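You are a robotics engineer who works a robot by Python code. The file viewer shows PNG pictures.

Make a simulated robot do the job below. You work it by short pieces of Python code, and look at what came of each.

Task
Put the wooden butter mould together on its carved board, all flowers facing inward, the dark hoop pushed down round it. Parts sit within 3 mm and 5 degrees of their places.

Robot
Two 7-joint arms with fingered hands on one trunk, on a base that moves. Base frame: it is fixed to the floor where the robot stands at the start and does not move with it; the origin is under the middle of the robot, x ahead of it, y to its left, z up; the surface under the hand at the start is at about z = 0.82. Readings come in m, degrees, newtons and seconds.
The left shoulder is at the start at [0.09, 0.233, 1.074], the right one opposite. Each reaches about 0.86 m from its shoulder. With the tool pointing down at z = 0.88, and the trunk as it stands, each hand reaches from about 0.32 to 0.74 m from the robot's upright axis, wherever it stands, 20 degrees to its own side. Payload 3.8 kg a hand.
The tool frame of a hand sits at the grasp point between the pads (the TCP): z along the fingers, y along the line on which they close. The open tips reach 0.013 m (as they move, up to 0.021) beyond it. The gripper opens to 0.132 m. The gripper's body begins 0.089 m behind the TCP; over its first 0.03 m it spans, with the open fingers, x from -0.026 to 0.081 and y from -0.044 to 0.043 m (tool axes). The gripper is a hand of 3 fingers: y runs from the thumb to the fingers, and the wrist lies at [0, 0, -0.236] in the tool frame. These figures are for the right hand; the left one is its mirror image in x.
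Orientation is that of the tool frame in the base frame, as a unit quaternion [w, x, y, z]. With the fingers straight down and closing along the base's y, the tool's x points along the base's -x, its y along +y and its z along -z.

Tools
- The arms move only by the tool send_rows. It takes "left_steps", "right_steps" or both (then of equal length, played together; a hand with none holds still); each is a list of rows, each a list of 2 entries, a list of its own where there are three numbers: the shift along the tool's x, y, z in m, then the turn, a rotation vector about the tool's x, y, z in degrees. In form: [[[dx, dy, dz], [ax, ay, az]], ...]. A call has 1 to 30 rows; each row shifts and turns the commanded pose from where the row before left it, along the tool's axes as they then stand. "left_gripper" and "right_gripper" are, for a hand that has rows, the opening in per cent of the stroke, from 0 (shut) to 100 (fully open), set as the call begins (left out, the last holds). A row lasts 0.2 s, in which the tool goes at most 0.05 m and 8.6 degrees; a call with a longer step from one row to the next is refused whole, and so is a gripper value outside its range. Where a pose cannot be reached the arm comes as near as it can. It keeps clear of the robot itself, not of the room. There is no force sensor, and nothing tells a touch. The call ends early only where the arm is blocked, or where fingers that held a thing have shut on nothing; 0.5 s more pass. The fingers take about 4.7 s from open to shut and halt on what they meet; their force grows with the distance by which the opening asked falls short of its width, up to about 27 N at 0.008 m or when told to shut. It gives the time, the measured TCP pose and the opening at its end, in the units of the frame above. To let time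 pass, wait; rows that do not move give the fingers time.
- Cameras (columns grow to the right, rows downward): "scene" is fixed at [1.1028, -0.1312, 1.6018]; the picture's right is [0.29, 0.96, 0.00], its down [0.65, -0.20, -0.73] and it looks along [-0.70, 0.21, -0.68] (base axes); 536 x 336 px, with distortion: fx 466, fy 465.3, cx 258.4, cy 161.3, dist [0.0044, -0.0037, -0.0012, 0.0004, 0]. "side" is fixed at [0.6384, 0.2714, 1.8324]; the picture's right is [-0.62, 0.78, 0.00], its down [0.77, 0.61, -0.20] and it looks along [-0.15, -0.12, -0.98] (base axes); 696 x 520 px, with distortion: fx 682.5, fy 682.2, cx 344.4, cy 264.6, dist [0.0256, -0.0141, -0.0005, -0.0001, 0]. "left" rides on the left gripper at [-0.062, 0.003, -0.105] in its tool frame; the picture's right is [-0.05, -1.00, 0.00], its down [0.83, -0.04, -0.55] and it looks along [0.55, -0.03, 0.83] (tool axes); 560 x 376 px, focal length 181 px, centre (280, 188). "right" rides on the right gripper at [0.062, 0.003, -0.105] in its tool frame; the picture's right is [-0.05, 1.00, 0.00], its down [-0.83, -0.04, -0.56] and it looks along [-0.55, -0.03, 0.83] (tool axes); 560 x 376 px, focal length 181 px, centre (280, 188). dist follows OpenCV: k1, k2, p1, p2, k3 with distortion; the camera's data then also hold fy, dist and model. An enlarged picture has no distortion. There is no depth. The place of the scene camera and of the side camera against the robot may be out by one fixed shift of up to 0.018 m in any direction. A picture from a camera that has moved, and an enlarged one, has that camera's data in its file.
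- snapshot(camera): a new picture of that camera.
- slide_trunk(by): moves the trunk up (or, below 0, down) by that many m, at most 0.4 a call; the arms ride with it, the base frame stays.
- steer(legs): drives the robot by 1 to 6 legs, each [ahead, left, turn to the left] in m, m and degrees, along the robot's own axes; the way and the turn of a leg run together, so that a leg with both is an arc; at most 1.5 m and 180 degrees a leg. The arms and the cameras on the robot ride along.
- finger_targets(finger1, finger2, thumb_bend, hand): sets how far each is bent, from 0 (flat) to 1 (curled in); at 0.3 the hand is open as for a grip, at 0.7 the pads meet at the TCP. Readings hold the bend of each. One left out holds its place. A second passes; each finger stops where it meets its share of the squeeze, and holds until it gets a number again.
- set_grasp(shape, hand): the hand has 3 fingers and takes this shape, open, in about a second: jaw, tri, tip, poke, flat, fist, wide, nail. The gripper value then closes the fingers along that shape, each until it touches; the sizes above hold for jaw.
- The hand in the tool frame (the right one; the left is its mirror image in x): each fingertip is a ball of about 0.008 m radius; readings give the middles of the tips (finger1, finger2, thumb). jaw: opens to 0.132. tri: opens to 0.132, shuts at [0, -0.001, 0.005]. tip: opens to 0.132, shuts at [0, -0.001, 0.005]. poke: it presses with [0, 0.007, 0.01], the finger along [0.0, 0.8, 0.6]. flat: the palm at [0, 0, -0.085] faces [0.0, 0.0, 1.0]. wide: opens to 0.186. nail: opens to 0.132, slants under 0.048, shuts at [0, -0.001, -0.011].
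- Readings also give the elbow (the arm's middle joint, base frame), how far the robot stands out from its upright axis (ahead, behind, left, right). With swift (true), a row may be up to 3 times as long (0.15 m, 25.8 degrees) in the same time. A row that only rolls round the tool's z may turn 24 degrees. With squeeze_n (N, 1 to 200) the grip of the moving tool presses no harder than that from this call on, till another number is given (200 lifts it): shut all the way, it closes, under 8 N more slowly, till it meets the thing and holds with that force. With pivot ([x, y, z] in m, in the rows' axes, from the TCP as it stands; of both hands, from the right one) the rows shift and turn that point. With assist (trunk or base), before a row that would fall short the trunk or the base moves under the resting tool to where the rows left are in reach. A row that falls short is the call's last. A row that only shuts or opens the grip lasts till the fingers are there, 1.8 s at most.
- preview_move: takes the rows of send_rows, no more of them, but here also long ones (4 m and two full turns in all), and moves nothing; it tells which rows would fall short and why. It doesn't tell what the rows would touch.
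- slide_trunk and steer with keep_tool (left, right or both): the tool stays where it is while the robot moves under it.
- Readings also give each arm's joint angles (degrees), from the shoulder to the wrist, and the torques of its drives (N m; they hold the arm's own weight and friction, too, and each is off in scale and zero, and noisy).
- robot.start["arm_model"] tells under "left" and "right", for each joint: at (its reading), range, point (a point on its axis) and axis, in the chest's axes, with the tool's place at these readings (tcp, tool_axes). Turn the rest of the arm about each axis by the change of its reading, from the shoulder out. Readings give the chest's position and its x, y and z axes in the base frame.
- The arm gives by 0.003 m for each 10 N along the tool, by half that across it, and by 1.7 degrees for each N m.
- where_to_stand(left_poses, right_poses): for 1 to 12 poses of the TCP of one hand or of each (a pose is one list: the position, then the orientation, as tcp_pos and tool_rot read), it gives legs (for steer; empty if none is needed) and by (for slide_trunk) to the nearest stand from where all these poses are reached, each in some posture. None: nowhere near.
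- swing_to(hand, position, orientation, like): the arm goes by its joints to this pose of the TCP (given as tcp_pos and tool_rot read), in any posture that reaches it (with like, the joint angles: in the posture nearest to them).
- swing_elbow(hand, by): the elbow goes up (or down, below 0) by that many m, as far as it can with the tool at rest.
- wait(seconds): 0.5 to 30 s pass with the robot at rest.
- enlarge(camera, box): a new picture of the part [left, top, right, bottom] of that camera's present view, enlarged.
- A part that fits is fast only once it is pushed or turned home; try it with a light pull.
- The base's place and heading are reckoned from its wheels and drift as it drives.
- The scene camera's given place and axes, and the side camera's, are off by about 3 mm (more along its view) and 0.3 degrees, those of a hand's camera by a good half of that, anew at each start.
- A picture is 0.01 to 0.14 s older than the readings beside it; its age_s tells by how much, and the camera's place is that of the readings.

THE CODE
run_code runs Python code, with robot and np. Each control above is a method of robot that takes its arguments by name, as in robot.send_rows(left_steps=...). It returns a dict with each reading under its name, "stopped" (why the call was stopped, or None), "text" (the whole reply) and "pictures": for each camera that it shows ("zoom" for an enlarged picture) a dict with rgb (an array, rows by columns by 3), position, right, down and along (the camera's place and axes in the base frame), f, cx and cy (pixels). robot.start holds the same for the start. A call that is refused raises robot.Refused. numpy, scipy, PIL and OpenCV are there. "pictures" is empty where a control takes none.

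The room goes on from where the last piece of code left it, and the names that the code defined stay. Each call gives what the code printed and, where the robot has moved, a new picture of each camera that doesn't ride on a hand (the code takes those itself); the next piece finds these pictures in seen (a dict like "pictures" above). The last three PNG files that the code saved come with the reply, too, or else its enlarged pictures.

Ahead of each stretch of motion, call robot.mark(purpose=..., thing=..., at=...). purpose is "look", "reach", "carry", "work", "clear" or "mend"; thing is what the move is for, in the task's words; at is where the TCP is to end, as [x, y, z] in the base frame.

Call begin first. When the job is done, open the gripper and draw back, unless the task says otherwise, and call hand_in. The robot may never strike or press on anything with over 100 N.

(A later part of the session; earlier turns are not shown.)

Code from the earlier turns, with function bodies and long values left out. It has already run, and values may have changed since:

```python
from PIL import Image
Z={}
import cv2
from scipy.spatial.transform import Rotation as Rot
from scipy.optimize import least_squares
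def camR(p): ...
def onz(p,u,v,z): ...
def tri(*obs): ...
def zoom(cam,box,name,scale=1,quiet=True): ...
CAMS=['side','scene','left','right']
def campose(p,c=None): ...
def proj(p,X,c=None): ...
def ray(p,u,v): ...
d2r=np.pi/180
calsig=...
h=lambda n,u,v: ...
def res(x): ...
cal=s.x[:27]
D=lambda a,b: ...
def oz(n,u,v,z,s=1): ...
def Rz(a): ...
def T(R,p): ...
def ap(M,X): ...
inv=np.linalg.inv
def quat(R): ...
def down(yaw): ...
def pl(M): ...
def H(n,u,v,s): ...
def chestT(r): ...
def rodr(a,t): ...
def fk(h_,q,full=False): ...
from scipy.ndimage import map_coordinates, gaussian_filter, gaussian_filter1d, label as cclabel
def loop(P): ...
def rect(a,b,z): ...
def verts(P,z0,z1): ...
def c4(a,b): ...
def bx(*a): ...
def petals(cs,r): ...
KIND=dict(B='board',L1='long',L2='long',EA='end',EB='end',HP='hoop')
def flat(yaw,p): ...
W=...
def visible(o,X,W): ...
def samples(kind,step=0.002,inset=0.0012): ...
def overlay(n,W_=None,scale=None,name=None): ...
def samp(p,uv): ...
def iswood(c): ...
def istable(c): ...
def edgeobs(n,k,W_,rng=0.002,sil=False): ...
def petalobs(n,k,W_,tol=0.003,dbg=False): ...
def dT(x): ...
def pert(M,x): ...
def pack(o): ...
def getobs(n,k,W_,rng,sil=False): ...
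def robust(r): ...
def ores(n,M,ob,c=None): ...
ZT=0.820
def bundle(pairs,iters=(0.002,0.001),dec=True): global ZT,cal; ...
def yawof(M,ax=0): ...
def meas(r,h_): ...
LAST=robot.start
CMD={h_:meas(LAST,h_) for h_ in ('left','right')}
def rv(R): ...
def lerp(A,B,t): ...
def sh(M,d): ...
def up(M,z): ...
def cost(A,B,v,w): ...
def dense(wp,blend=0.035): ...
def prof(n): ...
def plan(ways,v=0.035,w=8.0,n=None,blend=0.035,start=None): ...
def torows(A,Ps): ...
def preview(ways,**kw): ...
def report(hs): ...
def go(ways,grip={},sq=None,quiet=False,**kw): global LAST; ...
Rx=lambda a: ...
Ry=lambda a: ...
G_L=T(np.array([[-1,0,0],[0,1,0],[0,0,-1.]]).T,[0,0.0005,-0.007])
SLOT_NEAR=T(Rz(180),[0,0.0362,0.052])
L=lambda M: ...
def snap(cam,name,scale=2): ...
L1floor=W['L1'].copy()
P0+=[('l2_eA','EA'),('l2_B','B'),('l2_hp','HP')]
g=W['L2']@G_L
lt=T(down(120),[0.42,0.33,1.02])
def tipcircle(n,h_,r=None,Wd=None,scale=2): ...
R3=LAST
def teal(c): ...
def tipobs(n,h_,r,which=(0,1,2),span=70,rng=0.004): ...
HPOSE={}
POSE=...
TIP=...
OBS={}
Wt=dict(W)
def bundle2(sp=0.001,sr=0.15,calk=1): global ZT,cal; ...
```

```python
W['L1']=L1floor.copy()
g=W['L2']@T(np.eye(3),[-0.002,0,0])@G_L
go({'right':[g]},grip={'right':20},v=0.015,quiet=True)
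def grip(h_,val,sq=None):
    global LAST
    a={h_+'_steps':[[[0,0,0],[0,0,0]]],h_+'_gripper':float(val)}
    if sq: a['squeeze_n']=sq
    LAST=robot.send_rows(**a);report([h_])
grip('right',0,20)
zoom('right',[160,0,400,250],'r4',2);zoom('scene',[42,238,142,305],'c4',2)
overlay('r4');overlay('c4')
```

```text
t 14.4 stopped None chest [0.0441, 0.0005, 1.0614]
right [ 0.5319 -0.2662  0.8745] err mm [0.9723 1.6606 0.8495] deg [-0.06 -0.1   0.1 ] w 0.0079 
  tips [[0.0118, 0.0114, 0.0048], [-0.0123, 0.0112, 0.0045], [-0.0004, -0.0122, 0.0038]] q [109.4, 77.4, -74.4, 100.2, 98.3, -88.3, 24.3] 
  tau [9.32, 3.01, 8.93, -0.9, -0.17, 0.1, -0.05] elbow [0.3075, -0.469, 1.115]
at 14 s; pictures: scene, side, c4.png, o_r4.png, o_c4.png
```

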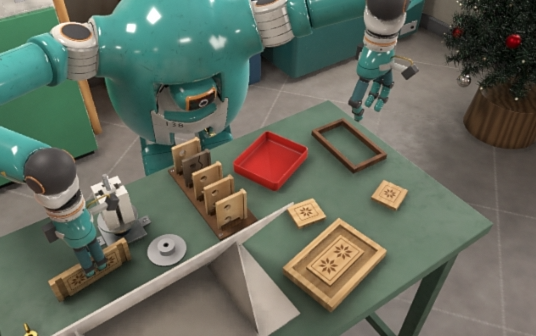

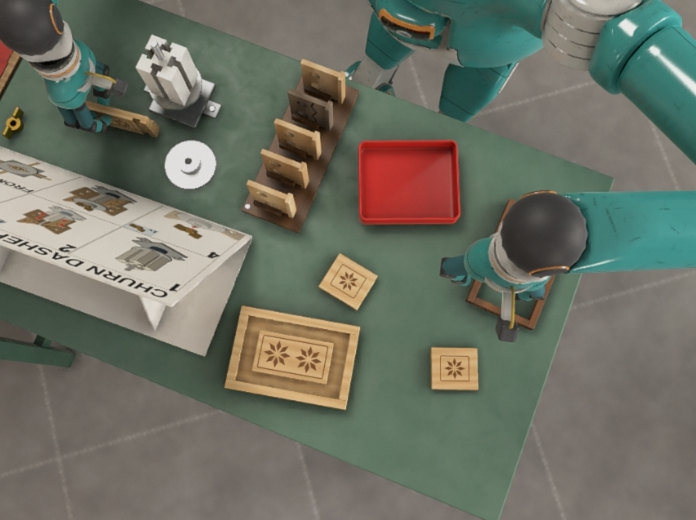

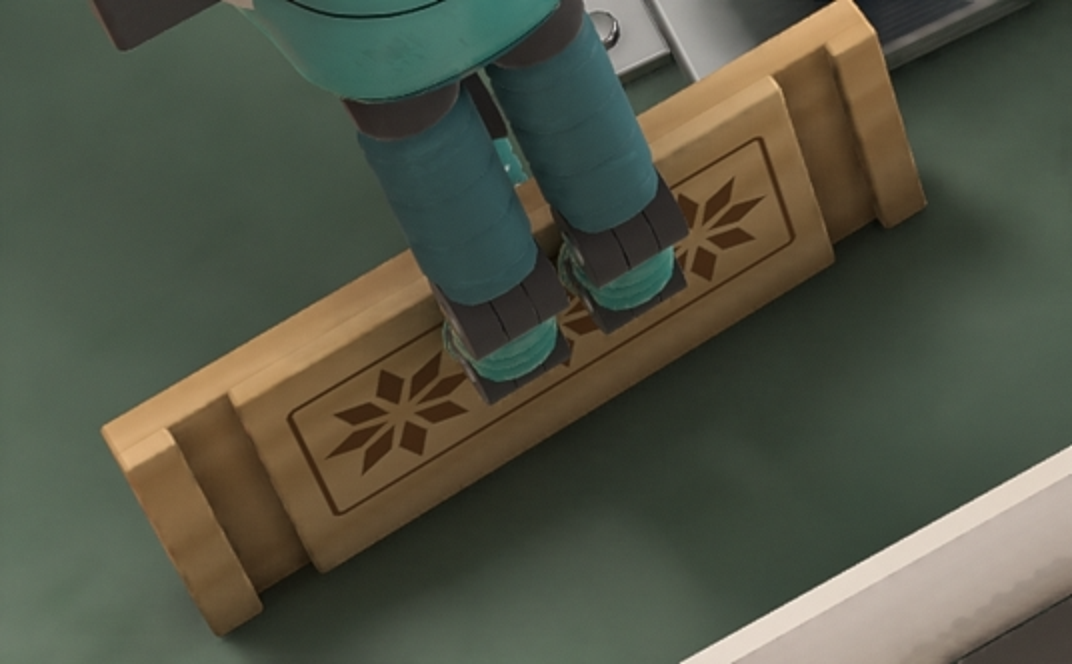

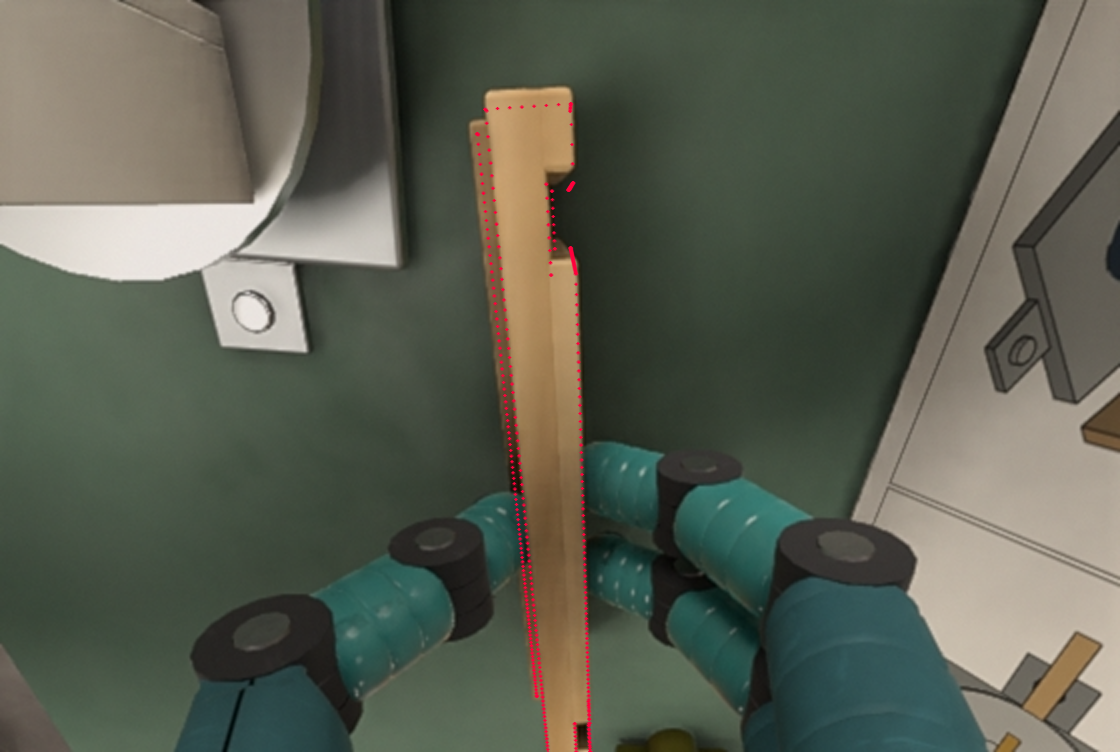

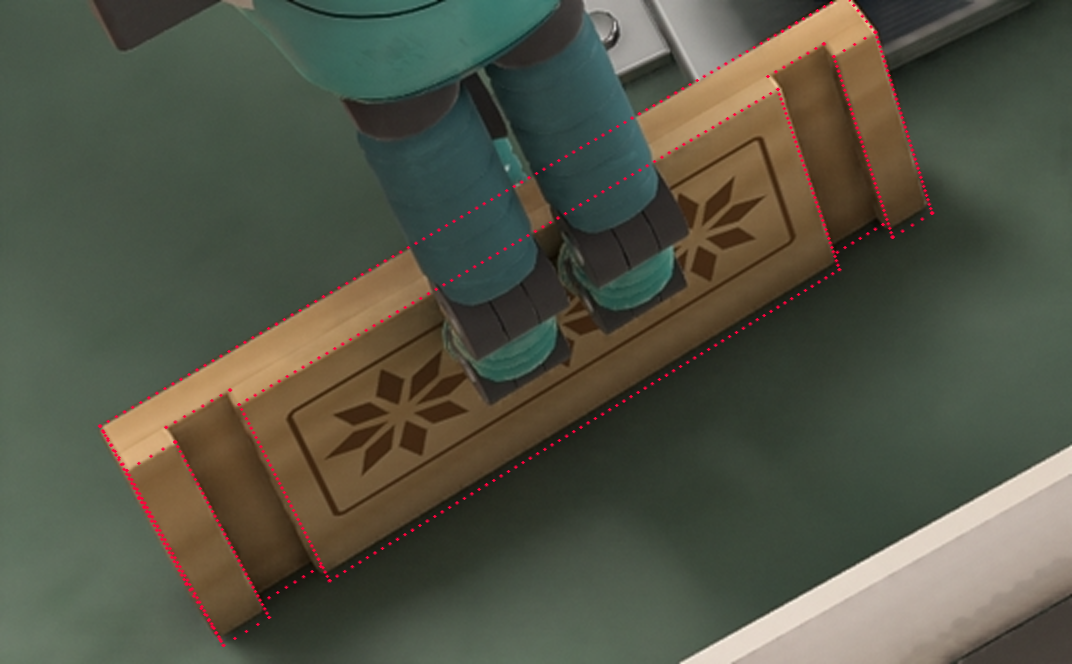

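```python
pn=W['B']@SLOT_NEAR@G_L
robot.mark(purpose='carry',thing='second long side of the butter mould',at=L(pn))
HOLD={'L2':('right',inv(meas(LAST,'right'))@W['L2']@T(np.eye(3),[-0.002,0,0]))}
ways={'right':[sh(g,[0.004,0,0.11]),T(down(12),[0.49,-0.09,0.995])]}
preview(ways)
go(ways,blend=0.045)
def baseT(r):
    x,y,a=r['robot x, y, heading'];return T(Rz(a),[x,y,0])
def steer(legs):
    global LAST
    b0=baseT(LAST);LAST=robot.steer(legs=[[float(x) for x in l] for l in legs]);D_=baseT(LAST)@inv(b0)
    for h_ in CMD: CMD[h_]=D_@CMD[h_]
    print(LAST['robot x, y, heading'],LAST['stands out']);report(['left','right'])
steer([[-0.0145,0.099,16.7]])
```

```text
7 rows: every row is in reach
right fingertips at the last pose, as now bent (base frame): [[0.498, -0.075, 0.99], [0.503, -0.099, 0.99], [0.478, -0.092, 0.991]]
10 rows
t 16.9 stopped None chest [0.0442, -0.0002, 1.0622]
right [ 0.4883 -0.0904  0.9937] err mm [-1.7 -0.4 -1.3] deg [ 0.09 -0.07 -0.07] w 0.0078 
  tips [[0.0118, 0.0114, 0.0048], [-0.0123, 0.0112, 0.0045], [-0.0004, -0.0122, 0.0038]] q [128.9, 57.3, -72.2, 98.2, 108.9, -99.0, 59.8] 
  tau [11.15, 2.54, 8.73, -2.08, -0.04, 0.09, -0.12] elbow [0.371, -0.3583, 1.1774]
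[-0.0291, 0.0904, 16.7] [0.545, 0.28, 0.592, 0.422]
t 18.7 stopped None chest [0.015, 0.1039, 1.0623]
left [0.2816 0.529  1.0204] err mm [4.2638 2.687  0.4   ] deg [ 0.05 -0.11  0.07] w 0.0369 
  tips [[-0.0114, 0.026, 0.0054], [0.0116, 0.026, 0.0048], [0.0006, -0.0278, 0.0046]] q [129.3, 99.3, -74.9, 113.8, -65.2, 103.3, -13.5] 
  tau [8.53, -0.13, 4.85, -2.04, 0.01, 0.01, 0.1] elbow [0.0185, 0.6456, 1.1744]
right [0.4665 0.1457 0.994 ] err mm [ 2.0921  1.8843 -1.    ] deg [ 0.26 -0.02  0.22] w 0.0078 
  tips [[0.0118, 0.0114, 0.0048], [-0.0123, 0.0112, 0.0045], [-0.0004, -0.0122, 0.0038]] q [128.9, 57.3, -72.1, 98.1, 109.0, -99.0, 59.7] 
  tau [10.74, 2.09, 8.38, -1.56, -0.13, 0.12, -0.07] elbow [0.4296, -0.147, 1.1726]
at 19 s; pictures: scene, side
```

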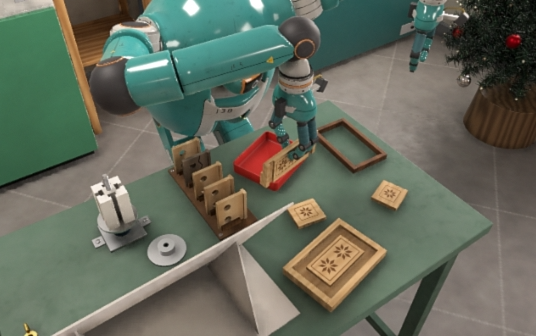

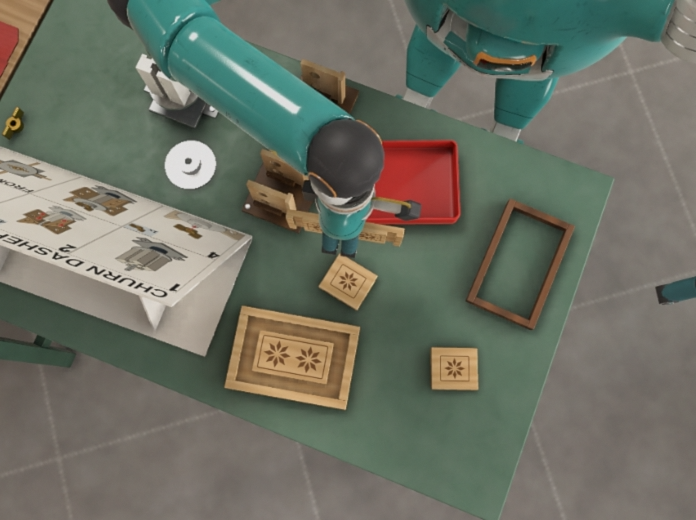

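```python
ODO={'left':np.eye(4),'right':np.eye(4)}   # world = ODO @ reading
def campose(p,c=None):
    c=cal if c is None else c
    i=CAMS.index(p['cam']); q=c[3+6*i:9+6*i]
    if '_R' not in p: p['_R']=camR(p)
    R=p['_R']; o=np.array(p['position'])+R@q[:3]+(c[:3] if i<2 else 0);R=R@Rot.from_rotvec(q[3:]).as_matrix()
    if 'odo' in p: o=ap(p['odo'],o);R=p['odo'][:3,:3]@R
    return o,R
def tool(h_): return ODO[h_]@meas(LAST,h_)
def sync():
    for k,(h_,G) in HOLD.items(): W[k]=tool(h_)@G
CT={h_:inv(meas(robot.start,h_))@T(camR(robot.start['pictures'][h_]),robot.start['pictures'][h_]['position']) for h_ in ODO}
def fullcam(cam):
    if cam in ODO:
        M=meas(LAST,cam)@CT[cam];return dict(cam=cam,position=M[:3,3],_R=M[:3,:3],f=181.,cx=280.,cy=188.,odo=ODO[cam]),(560,376)
    p=robot.start['pictures'][cam];p['cam']=cam;return p,p['rgb'].shape[1::-1]
def pts(*ks): return np.concatenate([ap(W[k],samples(KIND[k],0.01,0)[0]) for k in ks])
def shot(cam,X,name,pad=8):
    p,(w_,h2)=fullcam(cam);o,R=campose(p);X=X[(X-o)@R[:,2]>0.02]
    if len(X)==0: return None
    uv=proj(p,X);uv=uv[(uv[:,0]>0)&(uv[:,0]<w_)&(uv[:,1]>0)&(uv[:,1]<h2)]
    if len(uv)<2: return None
    lo=uv.min(0)-pad;hi=uv.max(0)+pad;c=(lo+hi)/2;sz=np.minimum(np.maximum(hi-lo,[w_/6,h2/6]),[w_,h2]);c=np.clip(c,sz/2,np.array([w_,h2])-sz/2)
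    q=robot.enlarge(camera=cam,box=[int(v) for v in np.r_[c-sz/2,c+sz/2]])['pictures']['zoom'];q['cam']=cam
    if cam in ODO: q['odo']=ODO[cam]
    Z[name]=q;return name
def full(cam,name):
    p=snap(cam,name)
    if cam in ODO: p['odo']=ODO[cam]
    return name
FREE=np.r_[[0.004]*3,[3*d2r]*3];FLAT=np.r_[0.004,0.004,1e-4,1e-4,1e-4,3*d2r]
OS=np.r_[0.01,0.01,0.0015,0.2*d2r,0.2*d2r,1*d2r]
def fit(ims,free,fixed=(),iters=(0.004,0.002,0.001),os_=OS,sil=False,verbose=True):
    ims=[n for n in ims if n];keys=list(free);hs=sorted({Z[n]['cam'] for n in ims if Z[n]['cam'] in ODO}) if os_ is not None else []
    W0={k:W[k].copy() for k in keys};O0=dict(ODO);TC={h_:tool(h_) for h_ in hs}
    sig=np.concatenate([free[k] for k in keys]+[os_]*len(hs));x=np.zeros(len(sig));nk=6*len(keys)
    def un(x): return {k:pert(W0[k],x[6*i:6*i+6]) for i,k in enumerate(keys)},{h_:pert(TC[h_],x[nk+6*i:nk+6*i+6])@inv(TC[h_])@O0[h_] for i,h_ in enumerate(hs)}
    def seto(On):
        for n in ims:
            if Z[n]['cam'] in On: Z[n]['odo']=On[Z[n]['cam']]
    seto(ODO)
    for rng in iters:
        obs=[(n,k,getobs(n,k,W,rng,sil or rng>0.0025)) for n in ims for k in keys+list(fixed)];obs=[o for o in obs if o[2] is not None]
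        soft=min(1,0.0015/rng)
        for o in obs: o[2][3]=o[2][3]*soft;o[2][4]=o[2][4]/soft
        def f(y,det=False):
            Wn,On=un(y*sig);seto(On);r=[y]+[ores(n,Wn.get(k,W[k]),ob) for n,k,ob in obs]
            if det: print('; '.join('%s %s %d %.1f'%(n,k,len(a),(a**2).sum()) for (n,k,_),a in zip(obs,r[1:])))
            return np.concatenate(r)
        s=least_squares(f,x/sig,max_nfev=30);x=s.x*sig;Wn,On=un(x);W.update(Wn);ODO.update(On);seto(On)
    for k,(h_,G) in list(HOLD.items()):
        if k in keys: HOLD[k]=(h_,inv(tool(h_))@W[k])
    if verbose:
        f(s.x,True);sd=np.sqrt(np.diag(inv(s.jac.T@s.jac)))*sig;u=np.r_[[1e3]*3,[1/d2r]*3]
        for i,k in enumerate(keys+hs): print(k,'d',(x[6*i:6*i+6]*u).round(2),'sd',(sd[6*i:6*i+6]*u).round(2))
def rel(k,slot,pt=(0,0,-0.06)):
    A=inv(W['B'])@W[k];print(k,'vs place (board axes): origin',((A[:3,3]-slot[:3,3])*1e3).round(2),'foot',((ap(A,pt)-ap(slot,pt))*1e3).round(2),'rot',rv(A[:3,:3]@slot[:3,:3].T).round(2))
for h_ in CMD: CMD[h_]=meas(LAST,h_)
sync()
ims=[shot('scene',pts('L2'),'a'),shot('side',pts('L2'),'b'),shot('right',pts('L2'),'c'),shot('right',pts('B','EB'),'d')]
fit(ims,{'L2':FREE*2},['B','EB'],iters=(0.008,0.005,0.003,0.0015,0.001))
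rel('L2',SLOT_NEAR);print(HOLD)
overlay('a');overlay('b');overlay(full('right','e'))
```

```text
a L2 333 2.8; b L2 311 3.4; b EB 44 6.2; c L2 237 2.0; c B 633 8.9; c EB 187 9.5; d L2 59 0.7; d B 649 3.5; d EB 188 14.1
L2 d [ 1.3   3.19  1.74 -1.32  2.13 -0.  ] sd [0.27 0.17 0.3  0.28 0.31 0.14]
right d [ 1.72  2.99 -1.54  0.04 -0.09  0.16] sd [0.25 0.21 0.44 0.08 0.11 0.04]
L2 vs place (board axes): origin [ 46.25 131.97 109.23] foot [ 46.43 134.52 109.28] rot [ 2.43 -0.17  0.29]
{'L2': ('right', array([[-1.    , -0.0048,  0.0002, -0.0007],
       [-0.0048,  0.9989,  0.0466, -0.0023],
       [-0.0005,  0.0466, -0.9989, -0.0094],
       [ 0.    ,  0.    ,  0.    ,  1.    ]]))}
at 19 s; pictures: o_b.png, e.png, o_e.png
```

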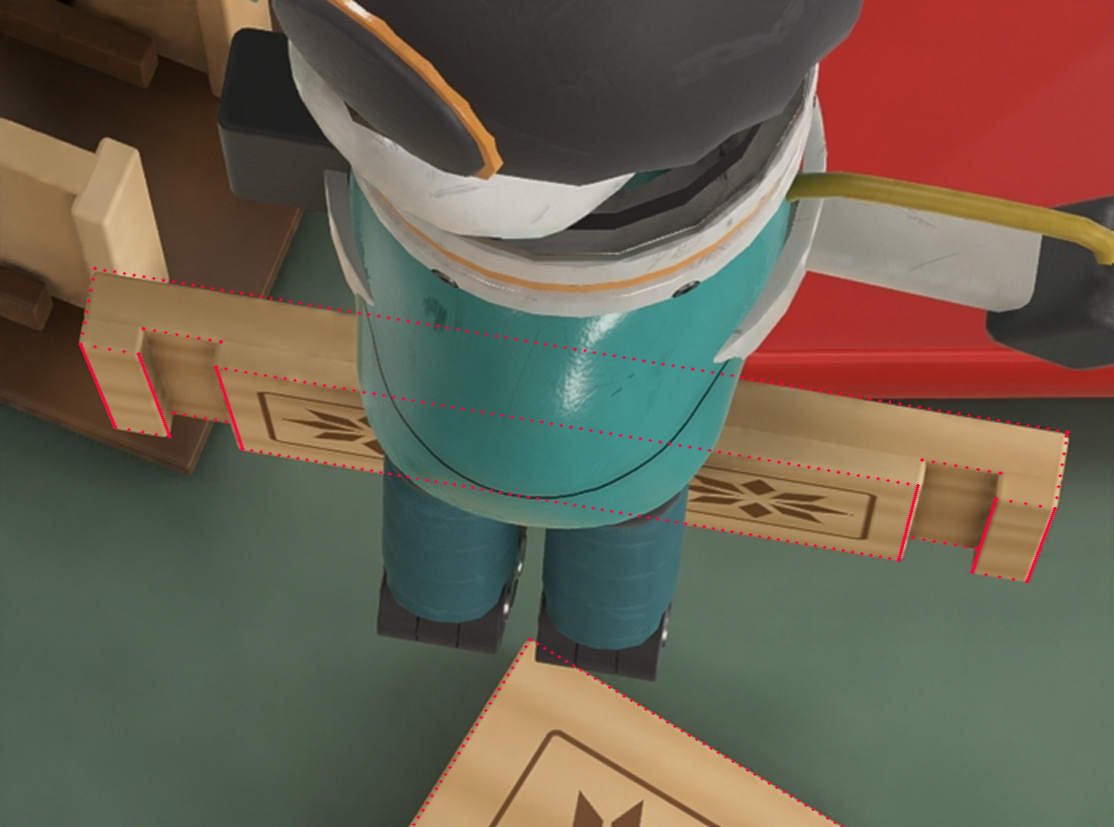

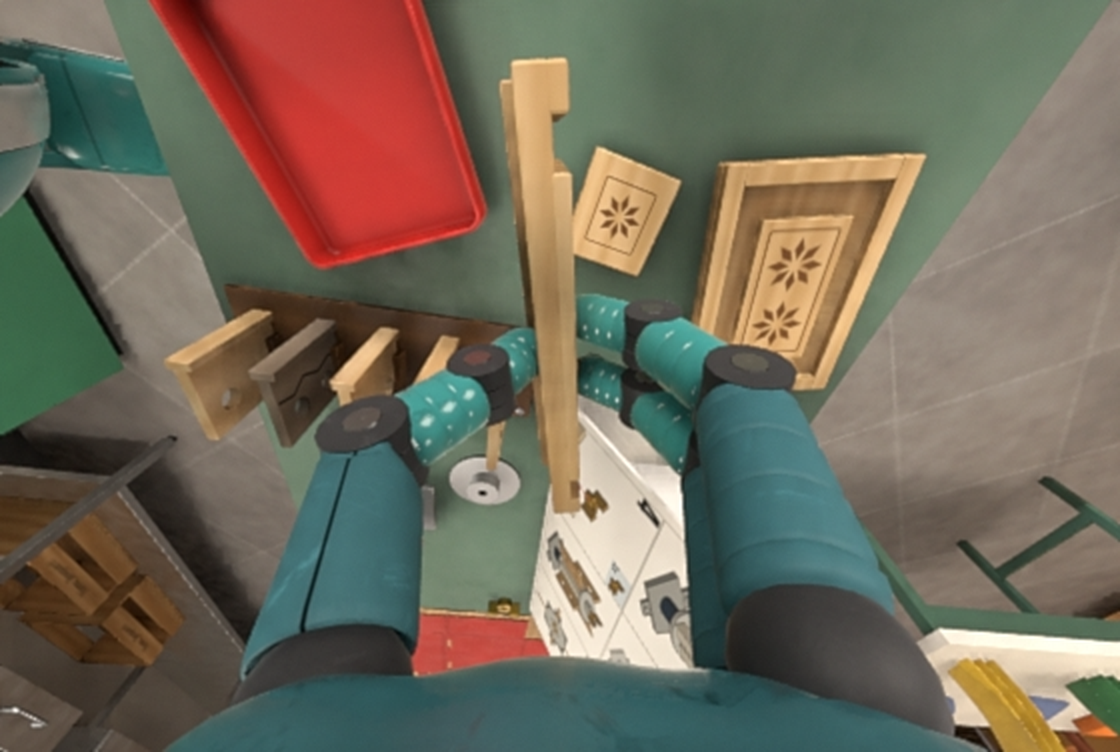

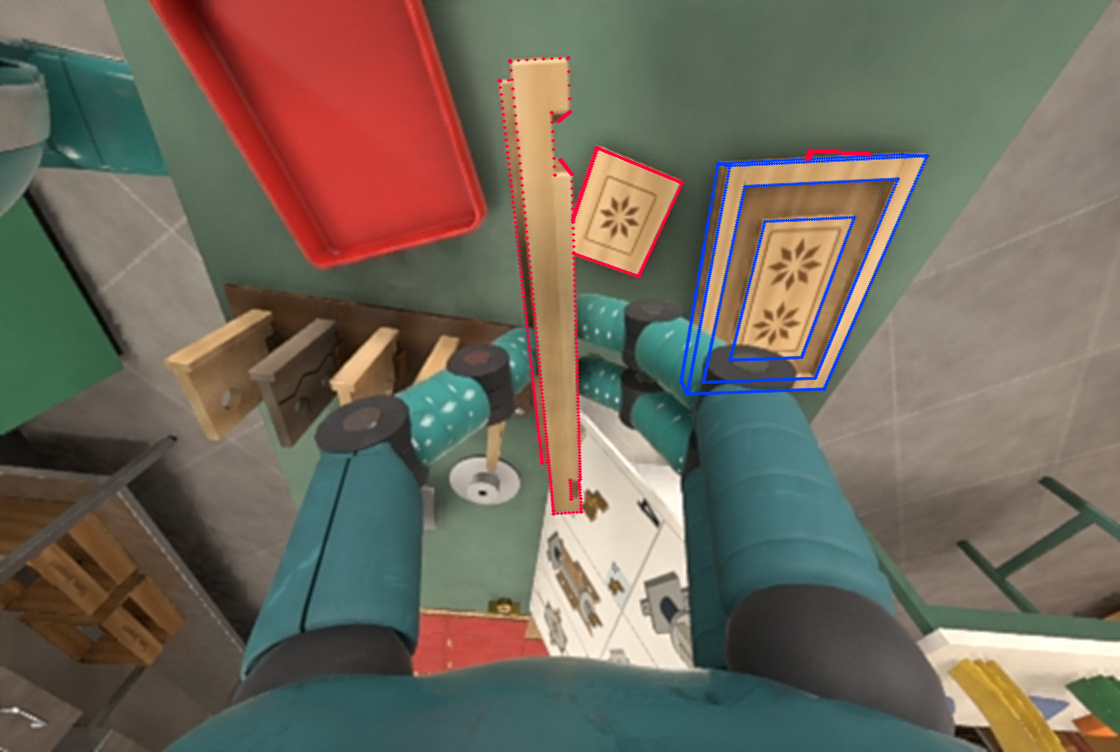

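```python
def proj(p,X,c=None):
    o,R=campose(p,c); k=(np.atleast_2d(X)-o)@R
    return np.stack([p['cx']-.5+p['f']*k[:,0]/k[:,2],p['cy']-.5+p.get('fy',p['f'])*k[:,1]/k[:,2]],1)
def ray(p,u,v):
    o,R=campose(p); d=R@np.array([(u+.5-p['cx'])/p['f'],(v+.5-p['cy'])/p.get('fy',p['f']),1.]); return o,d/np.linalg.norm(d)
TIP=[(n,k,[(a,b+.5,c) for a,b,c in ob]) for n,k,ob in TIP]
keep={k:W[k] for k in('L1','L2')};W['L1']=T(Rz(99.88),[0.5826,0.3968,0.8807]);W['L2']=T(Rz(-66.44),[0.5313,-0.2699,0.8807])
bundle2();W.update(keep)
fit(ims,{'L2':FREE},['B','EB'],iters=(0.0015,0.001));rel('L2',SLOT_NEAR)
def cmdfor(k,target):
    h_,G=HOLD[k];M=inv(ODO[h_])@target@inv(G);m=meas(LAST,h_)
    return T(M[:3,:3]@m[:3,:3].T@CMD[h_][:3,:3],CMD[h_][:3,3]+M[:3,3]-m[:3,3])
tg=W['B']@SLOT_NEAR
c=cmdfor('L2',up(tg,0.013))
ways={'right':[up(c,0.04),c]};preview(ways)
go(ways,v=0.03);sync()
ims=[shot('scene',pts('L2','B'),'a',4),shot('side',pts('L2','B'),'b',4),shot('right',pts('L2'),'c'),shot('right',pts('B'),'d')]
fit(ims,{'L2':FREE},['B'],iters=(0.003,0.0015,0.001));rel('L2',SLOT_NEAR);print(HOLD)
overlay('a');overlay('b');overlay('c')
```

```text
s_board B 831 4.2; s_b1 B 357 5.3; s_b2 B 433 4.2; c_b1 B 449 1.2; c_b2 B 471 4.3; l_eB B 166 3.9; s_eA EA 221 8.8; c_long1 EA 201 8.5; l_eA EA 220 8.8; r_eA EA 213 5.9; s_eB EB 220 20.5; c_eB EB 198 6.2; l_eB EB 220 3.8; r_eA EB 100 3.7; s_L1 L1 469 10.8; c_L1 L1 415 7.8; l_eA L1 152 2.0; r_eA L1 381 18.2; s_L2 L2 497 8.3; c_long2 L2 475 9.4; s_hoop HP 675 6.8; c_hoop HP 741 5.3; l_hp HP 548 2.4; r_L2 L2 300 3.3; l2_eA EA 136 12.1; l2_B B 856 6.8; l2_hp HP 352 6.9; l3e EA 149 6.0; l3e EB 104 2.3; l3f EB 103 2.5; l3f B 497 2.4; l3b HP 215 2.1; r3a L2 155 1.6; r3b L2 185 2.1; r3b tips 4.4; l3b tips 8.1; c3l tips 4.8; 
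ZT 0.8206981721385719 rtip 5.3380631605886835e-05 cost 128.36994402313397
[0.0033 0.014  0.0033] 
 [[-0.0002 -0.0014  0.0003  0.0007 -0.     -0.0032]
 [ 0.0021  0.0004 -0.0017 -0.0002  0.0016  0.0014]
 [ 0.0001  0.0007  0.0031 -0.0011  0.0007  0.001 ]
 [ 0.      0.0008 -0.0004 -0.0019 -0.0002  0.0001]]
B [0.6365 0.1862 0.8407] 118.42
EA [0.5025 0.3799 0.8257] 127.77
EB [0.4982 0.1784 0.8257] 97.03
HP [0.3148 0.3639 0.8347] 14.14
L1 [0.5826 0.3968 0.8807] 99.88
L2 [ 0.5313 -0.27    0.8807] -66.43
l0 [1.0668 0.781  0.7463] [-0.0815 -0.004  -0.0866]
l2 [-0.8876  1.0915 -0.9024] [ 0.0942 -0.0492  0.0336]
l3 [0.7712 1.1613 0.3045] [-0.0042  0.1606  0.0004]
r0 [-1.8102 -1.158  -0.3779] [-0.0562 -0.088  -0.0224]
r3 [ 0.8123 -2.0945  0.1787] [-0.0285 -0.0569  0.0001]
a L2 335 2.7; b L2 313 3.0; b EB 44 5.6; c L2 236 2.0; c B 635 6.7; c EB 187 8.0; d L2 60 0.7; d B 647 3.4; d EB 188 12.7
L2 d [-0.1   0.1  -0.08 -0.03 -0.13  0.1 ] sd [0.27 0.17 0.29 0.28 0.31 0.15]
right d [-0.21  0.09 -0.16 -0.01 -0.01  0.01] sd [0.25 0.21 0.44 0.08 0.11 0.04]
L2 vs place (board axes): origin [ 46.4  132.05 109.1 ] foot [ 46.48 134.49 109.15] rot [ 2.32 -0.09  0.38]
6 rows: every row is in reach
right fingertips at the last pose, as now bent (base frame): [[0.609, 0.183, 0.894], [0.621, 0.162, 0.894], [0.595, 0.162, 0.894]]
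9 rows
t 21.0 stopped None chest [0.015, 0.1038, 1.0622]
right [0.6045 0.1672 0.8996] err mm [-0.4781 -0.2322  1.8515] deg [-0.03  0.17  0.07] w 0.0078 
  tips [[0.0118, 0.0114, 0.0048], [-0.0123, 0.0112, 0.0045], [-0.0004, -0.0122, 0.0038]] q [120.1, 46.7, -77.2, 69.0, 96.3, -91.0, 37.1] 
  tau [13.56, 3.66, 8.39, -0.24, -0.15, 0.15, -0.02] elbow [0.4464, -0.0963, 1.1159]
a L2 270 1.9; a B 733 2.3; b L2 215 1.3; b B 580 5.0; c L2 212 1.0; c B 320 1.2; d L2 192 0.9; d B 385 1.8
L2 d [ 0.58 -0.11 -1.7  -0.02 -0.13 -0.01] sd [0.29 0.3  0.52 0.54 0.42 0.19]
right d [-0.53 -0.43 -0.98 -0.03  0.01 -0.03] sd [0.21 0.18 0.36 0.16 0.17 0.16]
L2 vs place (board axes): origin [-0.37  0.05 13.16] foot [-0.39  0.12 13.16] rot [0.06 0.03 0.06]
{'L2': ('right', array([[-1.    , -0.0029,  0.0027, -0.001 ],
       [-0.0028,  0.9991,  0.0427, -0.0011],
       [-0.0028,  0.0427, -0.9991, -0.0087],
       [ 0.    ,  0.    ,  0.    ,  1.    ]]))}
at 21 s; pictures: scene, side, o_a.png, o_b.png, o_c.png
```

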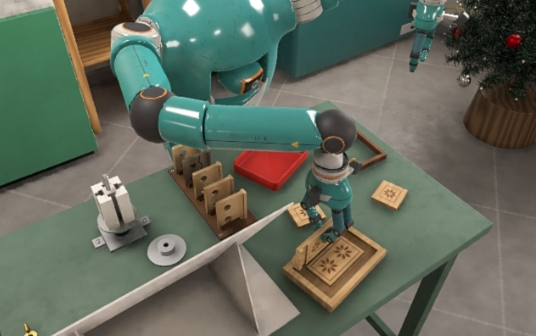

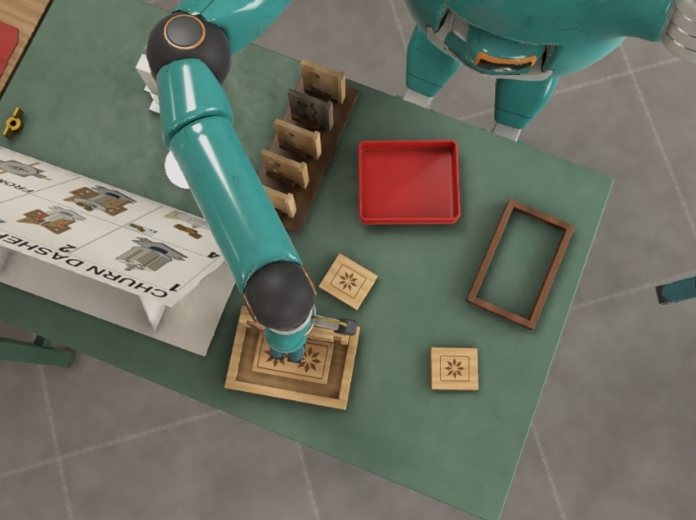

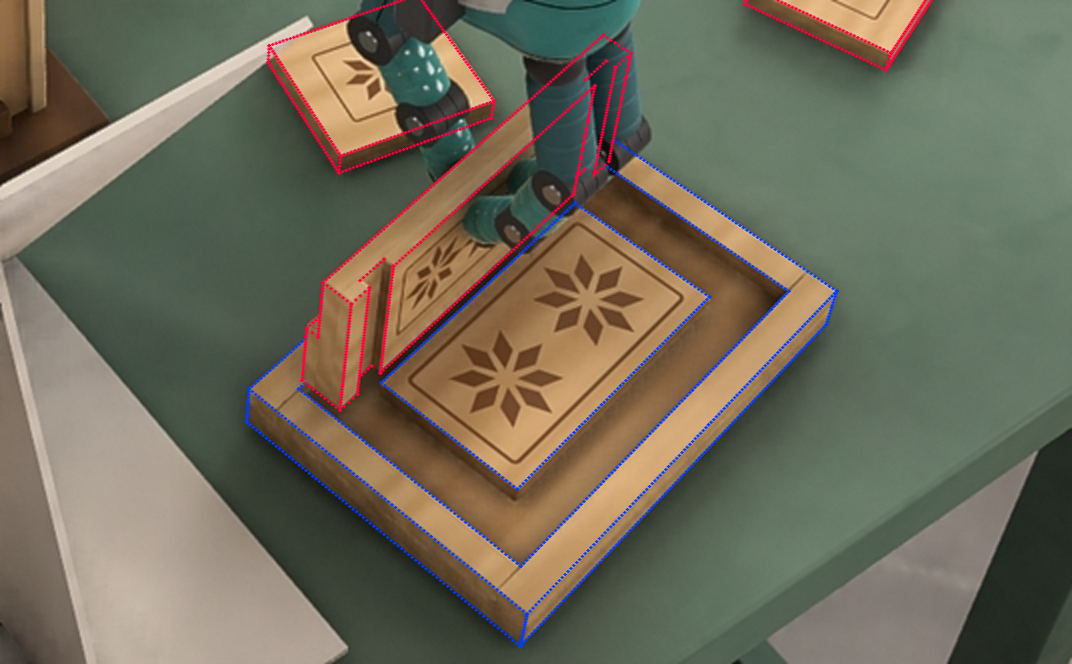

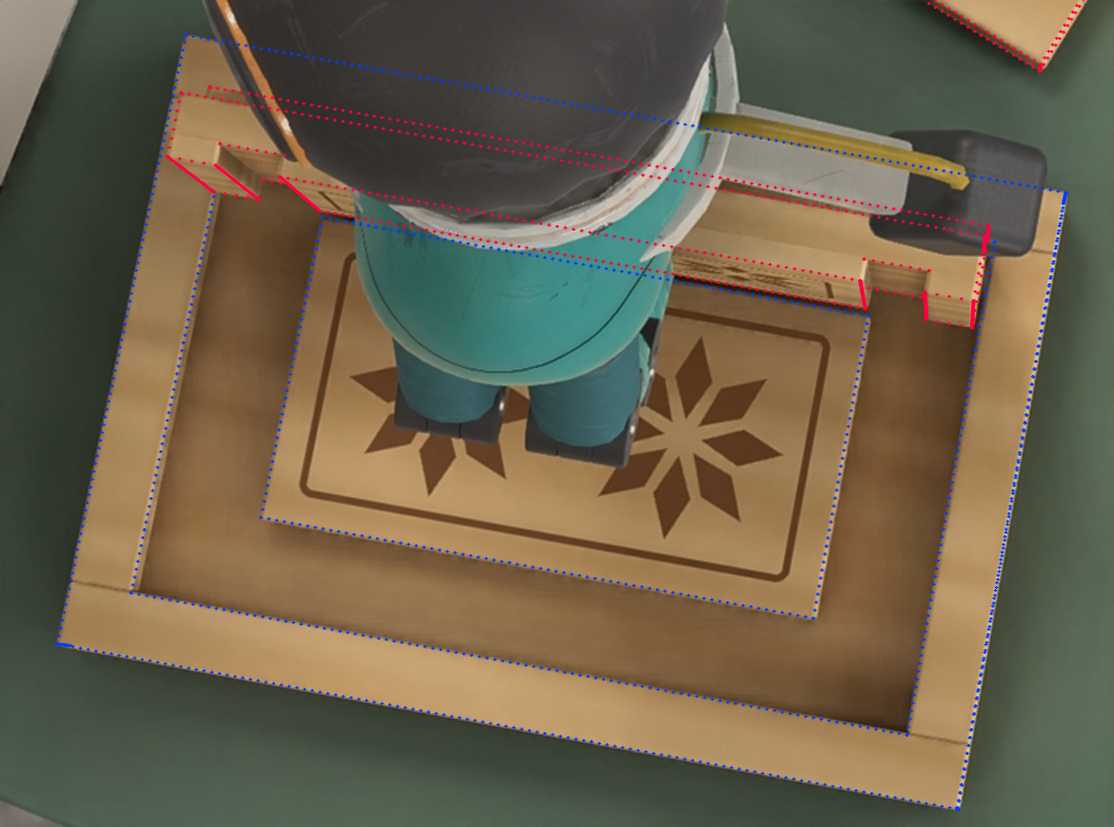

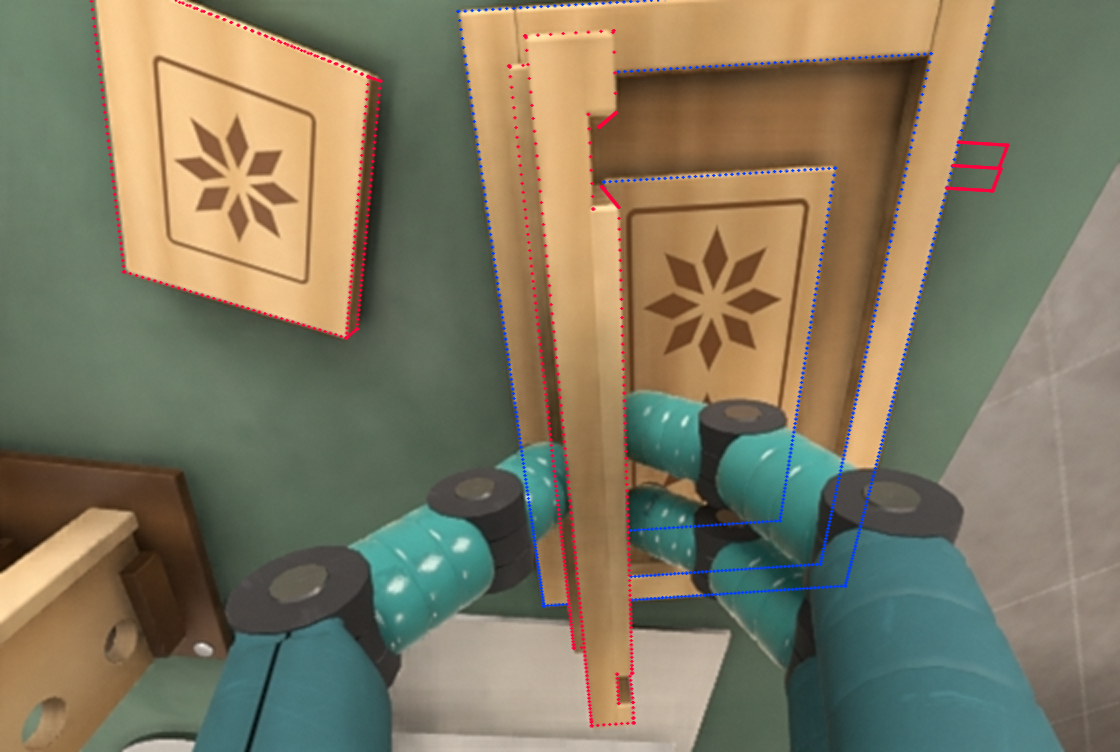

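```python
SLOT_FAR=T(np.eye(3),[0,-0.036,0.052]);SLOT_NEAR=T(Rz(180),[0,0.036,0.052])
tg=W['B']@SLOT_NEAR
go({'right':[cmdfor('L2',up(tg,-0.0002))]},v=0.004);sync()
def check(k,h_,slot,free=None,fixed=('B',),iters=(0.003,0.0015,0.001),pt=(0,0,-0.06)):
    global ims
    ims=[shot('scene',pts(k,'B'),'a',4),shot('side',pts(k,'B'),'b',4),shot(h_,pts(k),'c'),shot(h_,pts('B'),'d')]
    fit(ims,free or {k:FREE},list(fixed),iters=iters);rel(k,slot,pt)
    overlay('a');overlay('b');overlay('c')
check('L2','right',SLOT_NEAR,{'L2':FREE,'B':FLAT},())
```

```text
6 rows
t 22.3 stopped None chest [0.0149, 0.1037, 1.0622]
right [0.6045 0.1678 0.8868] err mm [-0.5127 -0.0793  2.405 ] deg [-0.08  0.21  0.13] w 0.0078 
  tips [[0.0118, 0.0114, 0.0048], [-0.0123, 0.0112, 0.0045], [-0.0004, -0.0122, 0.0038]] q [118.8, 46.4, -77.4, 69.2, 95.5, -89.9, 37.2] 
  tau [12.51, 2.89, 7.88, -0.79, -0.25, 0.19, -0.11] elbow [0.447, -0.0954, 1.1104]
a L2 210 1.6; a B 711 1.8; b L2 243 1.5; b B 599 3.9; c L2 221 0.8; c B 324 1.7; d L2 194 1.1; d B 391 1.8
L2 d [ 0.4  -0.38 -1.16 -0.27  0.01 -0.04] sd [0.26 0.27 0.46 0.53 0.49 0.2 ]
B d [ 0.47 -0.95 -0.01 -0.    0.    0.18] sd [0.07 0.06 0.09 0.01 0.01 0.11]
right d [ 0.19 -1.27  2.06  0.08 -0.07 -0.  ] sd [0.19 0.17 0.34 0.16 0.17 0.18]
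L2 vs place (board axes): origin [ 0.8  -0.27 -0.8 ] foot [ 0.53 -0.06 -0.8 ] rot [ 0.2   0.26 -0.16]
at 22 s; pictures: scene, side, o_a.png, o_b.png, o_c.png
```

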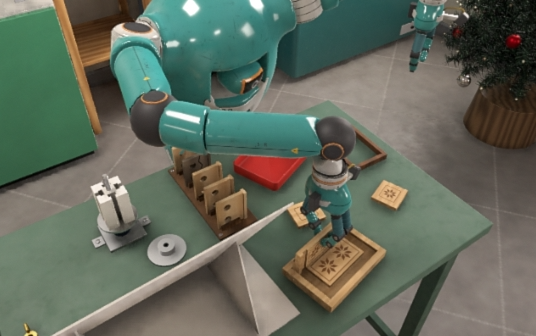

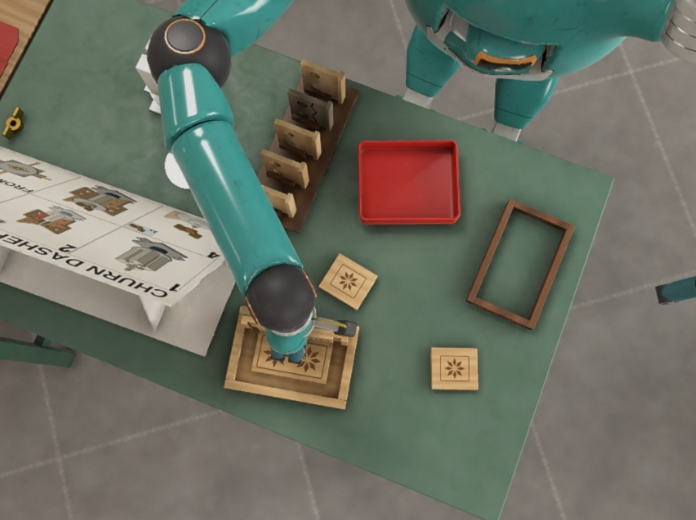

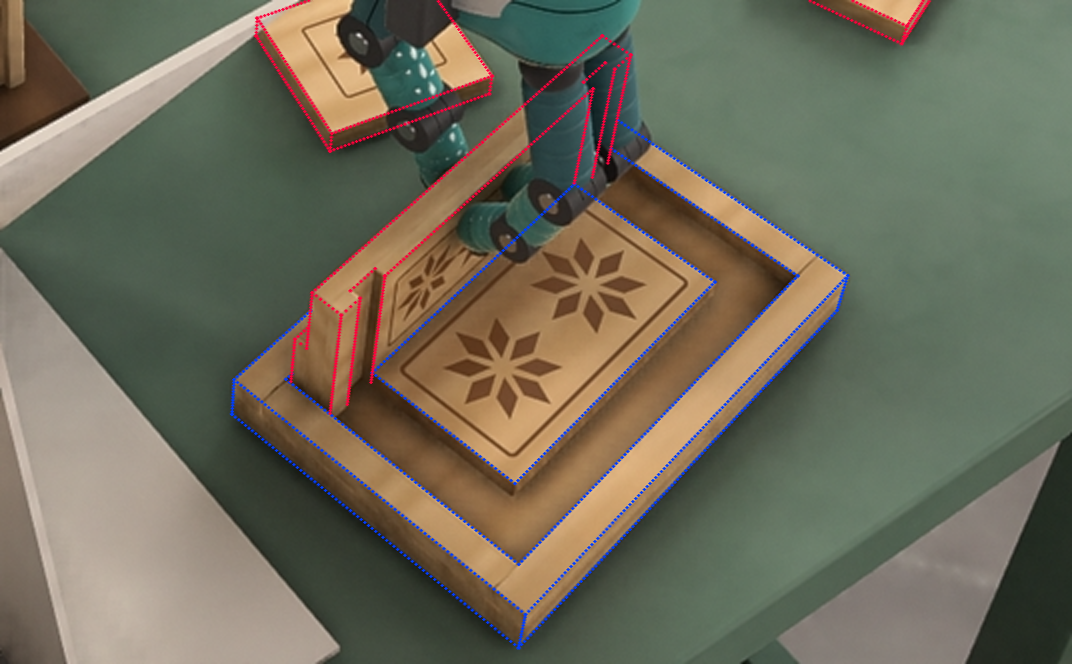

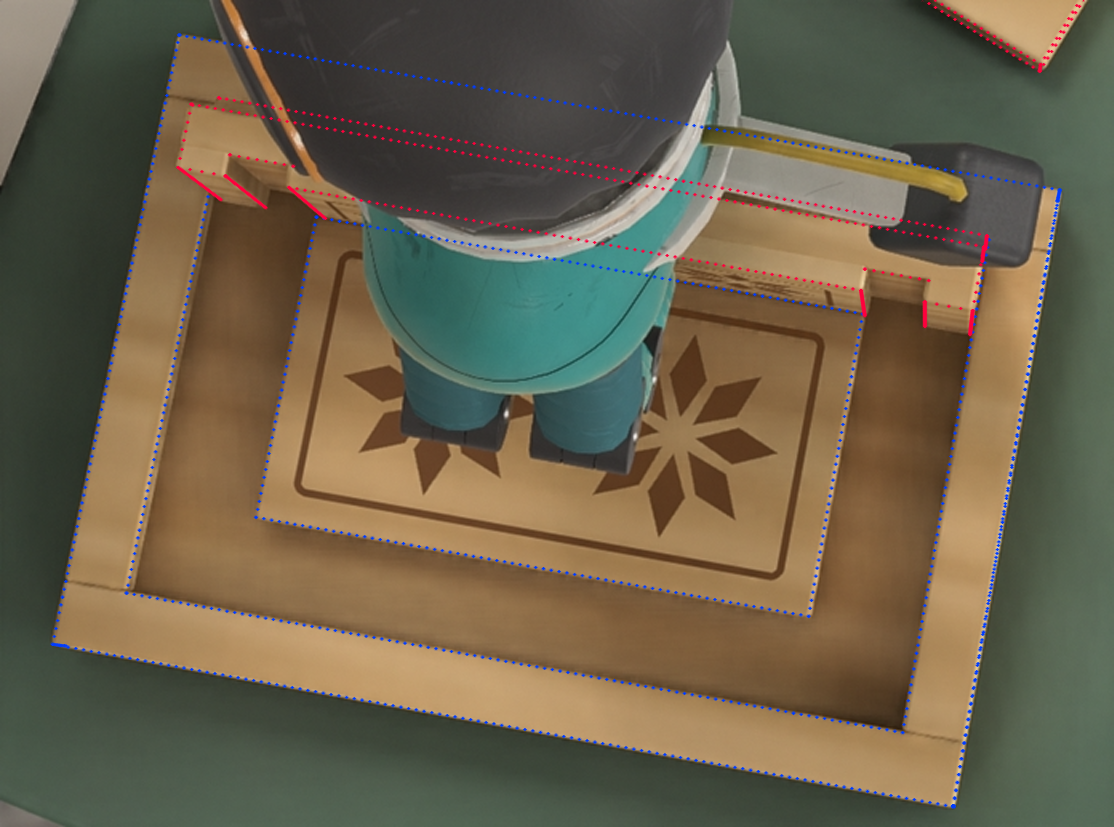

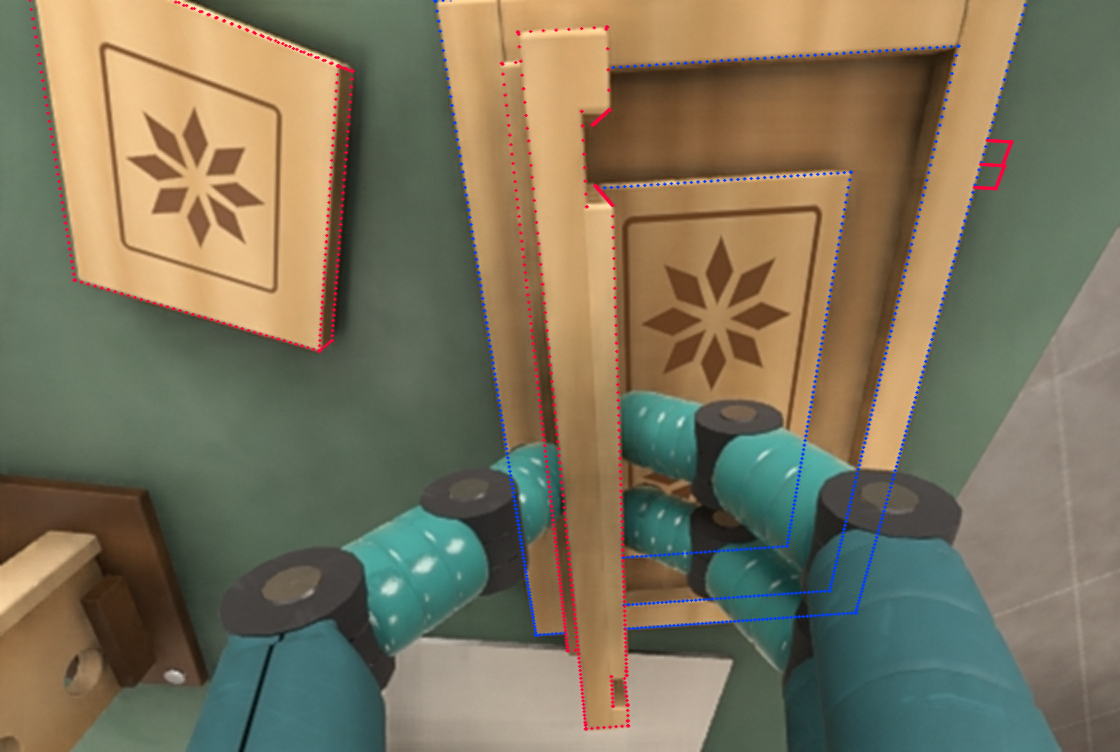

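```python
def RB(M): return baseT(LAST)@M
rt=RB(T(down(110),[0.42,-0.10,1.01]))
robot.mark(purpose='clear',thing='second long side of the butter mould',at=L(rt))
ways={'right':[up(CMD['right'],0.06),rt]};preview(ways)
grip('right',26);del HOLD['L2']
go(ways,blend=0.025)
ims=[shot('scene',pts('L2','B'),'a',4),shot('side',pts('L2','B'),'b',4)]
fit(ims,{'L2':FREE,'B':FLAT},iters=(0.002,0.001));rel('L2',SLOT_NEAR)
overlay('b');full('right','r5');full('left','l5');print(LAST['stands out'])
```

```text
9 rows: every row is in reach
right fingertips at the last pose, as now bent (base frame): [[0.385, 0.117, 1.006], [0.405, 0.131, 1.006], [0.409, 0.106, 1.007]]
t 23.7 stopped None chest [0.015, 0.1037, 1.0622]
right [0.6047 0.1678 0.8868] err mm [-0.3127 -0.0793  2.405 ] deg [-0.08  0.21  0.03] w 0.0329 
  tips [[0.0108, 0.0244, 0.0057], [-0.011, 0.025, 0.0058], [0.0, -0.026, 0.0038]] q [118.8, 46.4, -77.4, 69.2, 95.5, -89.8, 37.3] 
  tau [12.83, 3.05, 7.48, -1.02, -0.14, 0.17, -0.03] elbow [0.447, -0.0954, 1.1104]
16 rows
t 27.4 stopped None chest [0.0149, 0.1038, 1.0627]
right [0.4011 0.1156 1.0115] err mm [-0.7215  0.0908  1.5   ] deg [-0.07 -0.14 -0.23] w 0.0329 
  tips [[0.0108, 0.0244, 0.0057], [-0.011, 0.025, 0.0058], [0.0, -0.026, 0.0038]] q [125.6, 61.2, -61.4, 112.7, 112.8, -103.5, -25.3] 
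  tau [9.42, 1.71, 7.53, -2.06, -0.05, 0.11, -0.07] elbow [0.4298, -0.1702, 1.1674]
a L2 373 2.1; a B 748 1.5; b L2 396 1.5; b B 736 3.7
L2 d [-0.32 -0.09 -0.16  0.   -0.13  0.15] sd [0.35 0.25 0.47 0.37 0.48 0.19]
B d [-0.   -0.02  0.   -0.    0.   -0.03] sd [0.05 0.05 0.09 0.01 0.01 0.09]
L2 vs place (board axes): origin [ 0.87  0.04 -0.97] foot [ 0.54  0.13 -0.96] rot [0.09 0.32 0.03]
[0.499, 0.28, 0.592, 0.449]
at 27 s; pictures: scene, side, o_b.png, r5.png, l5.png
```

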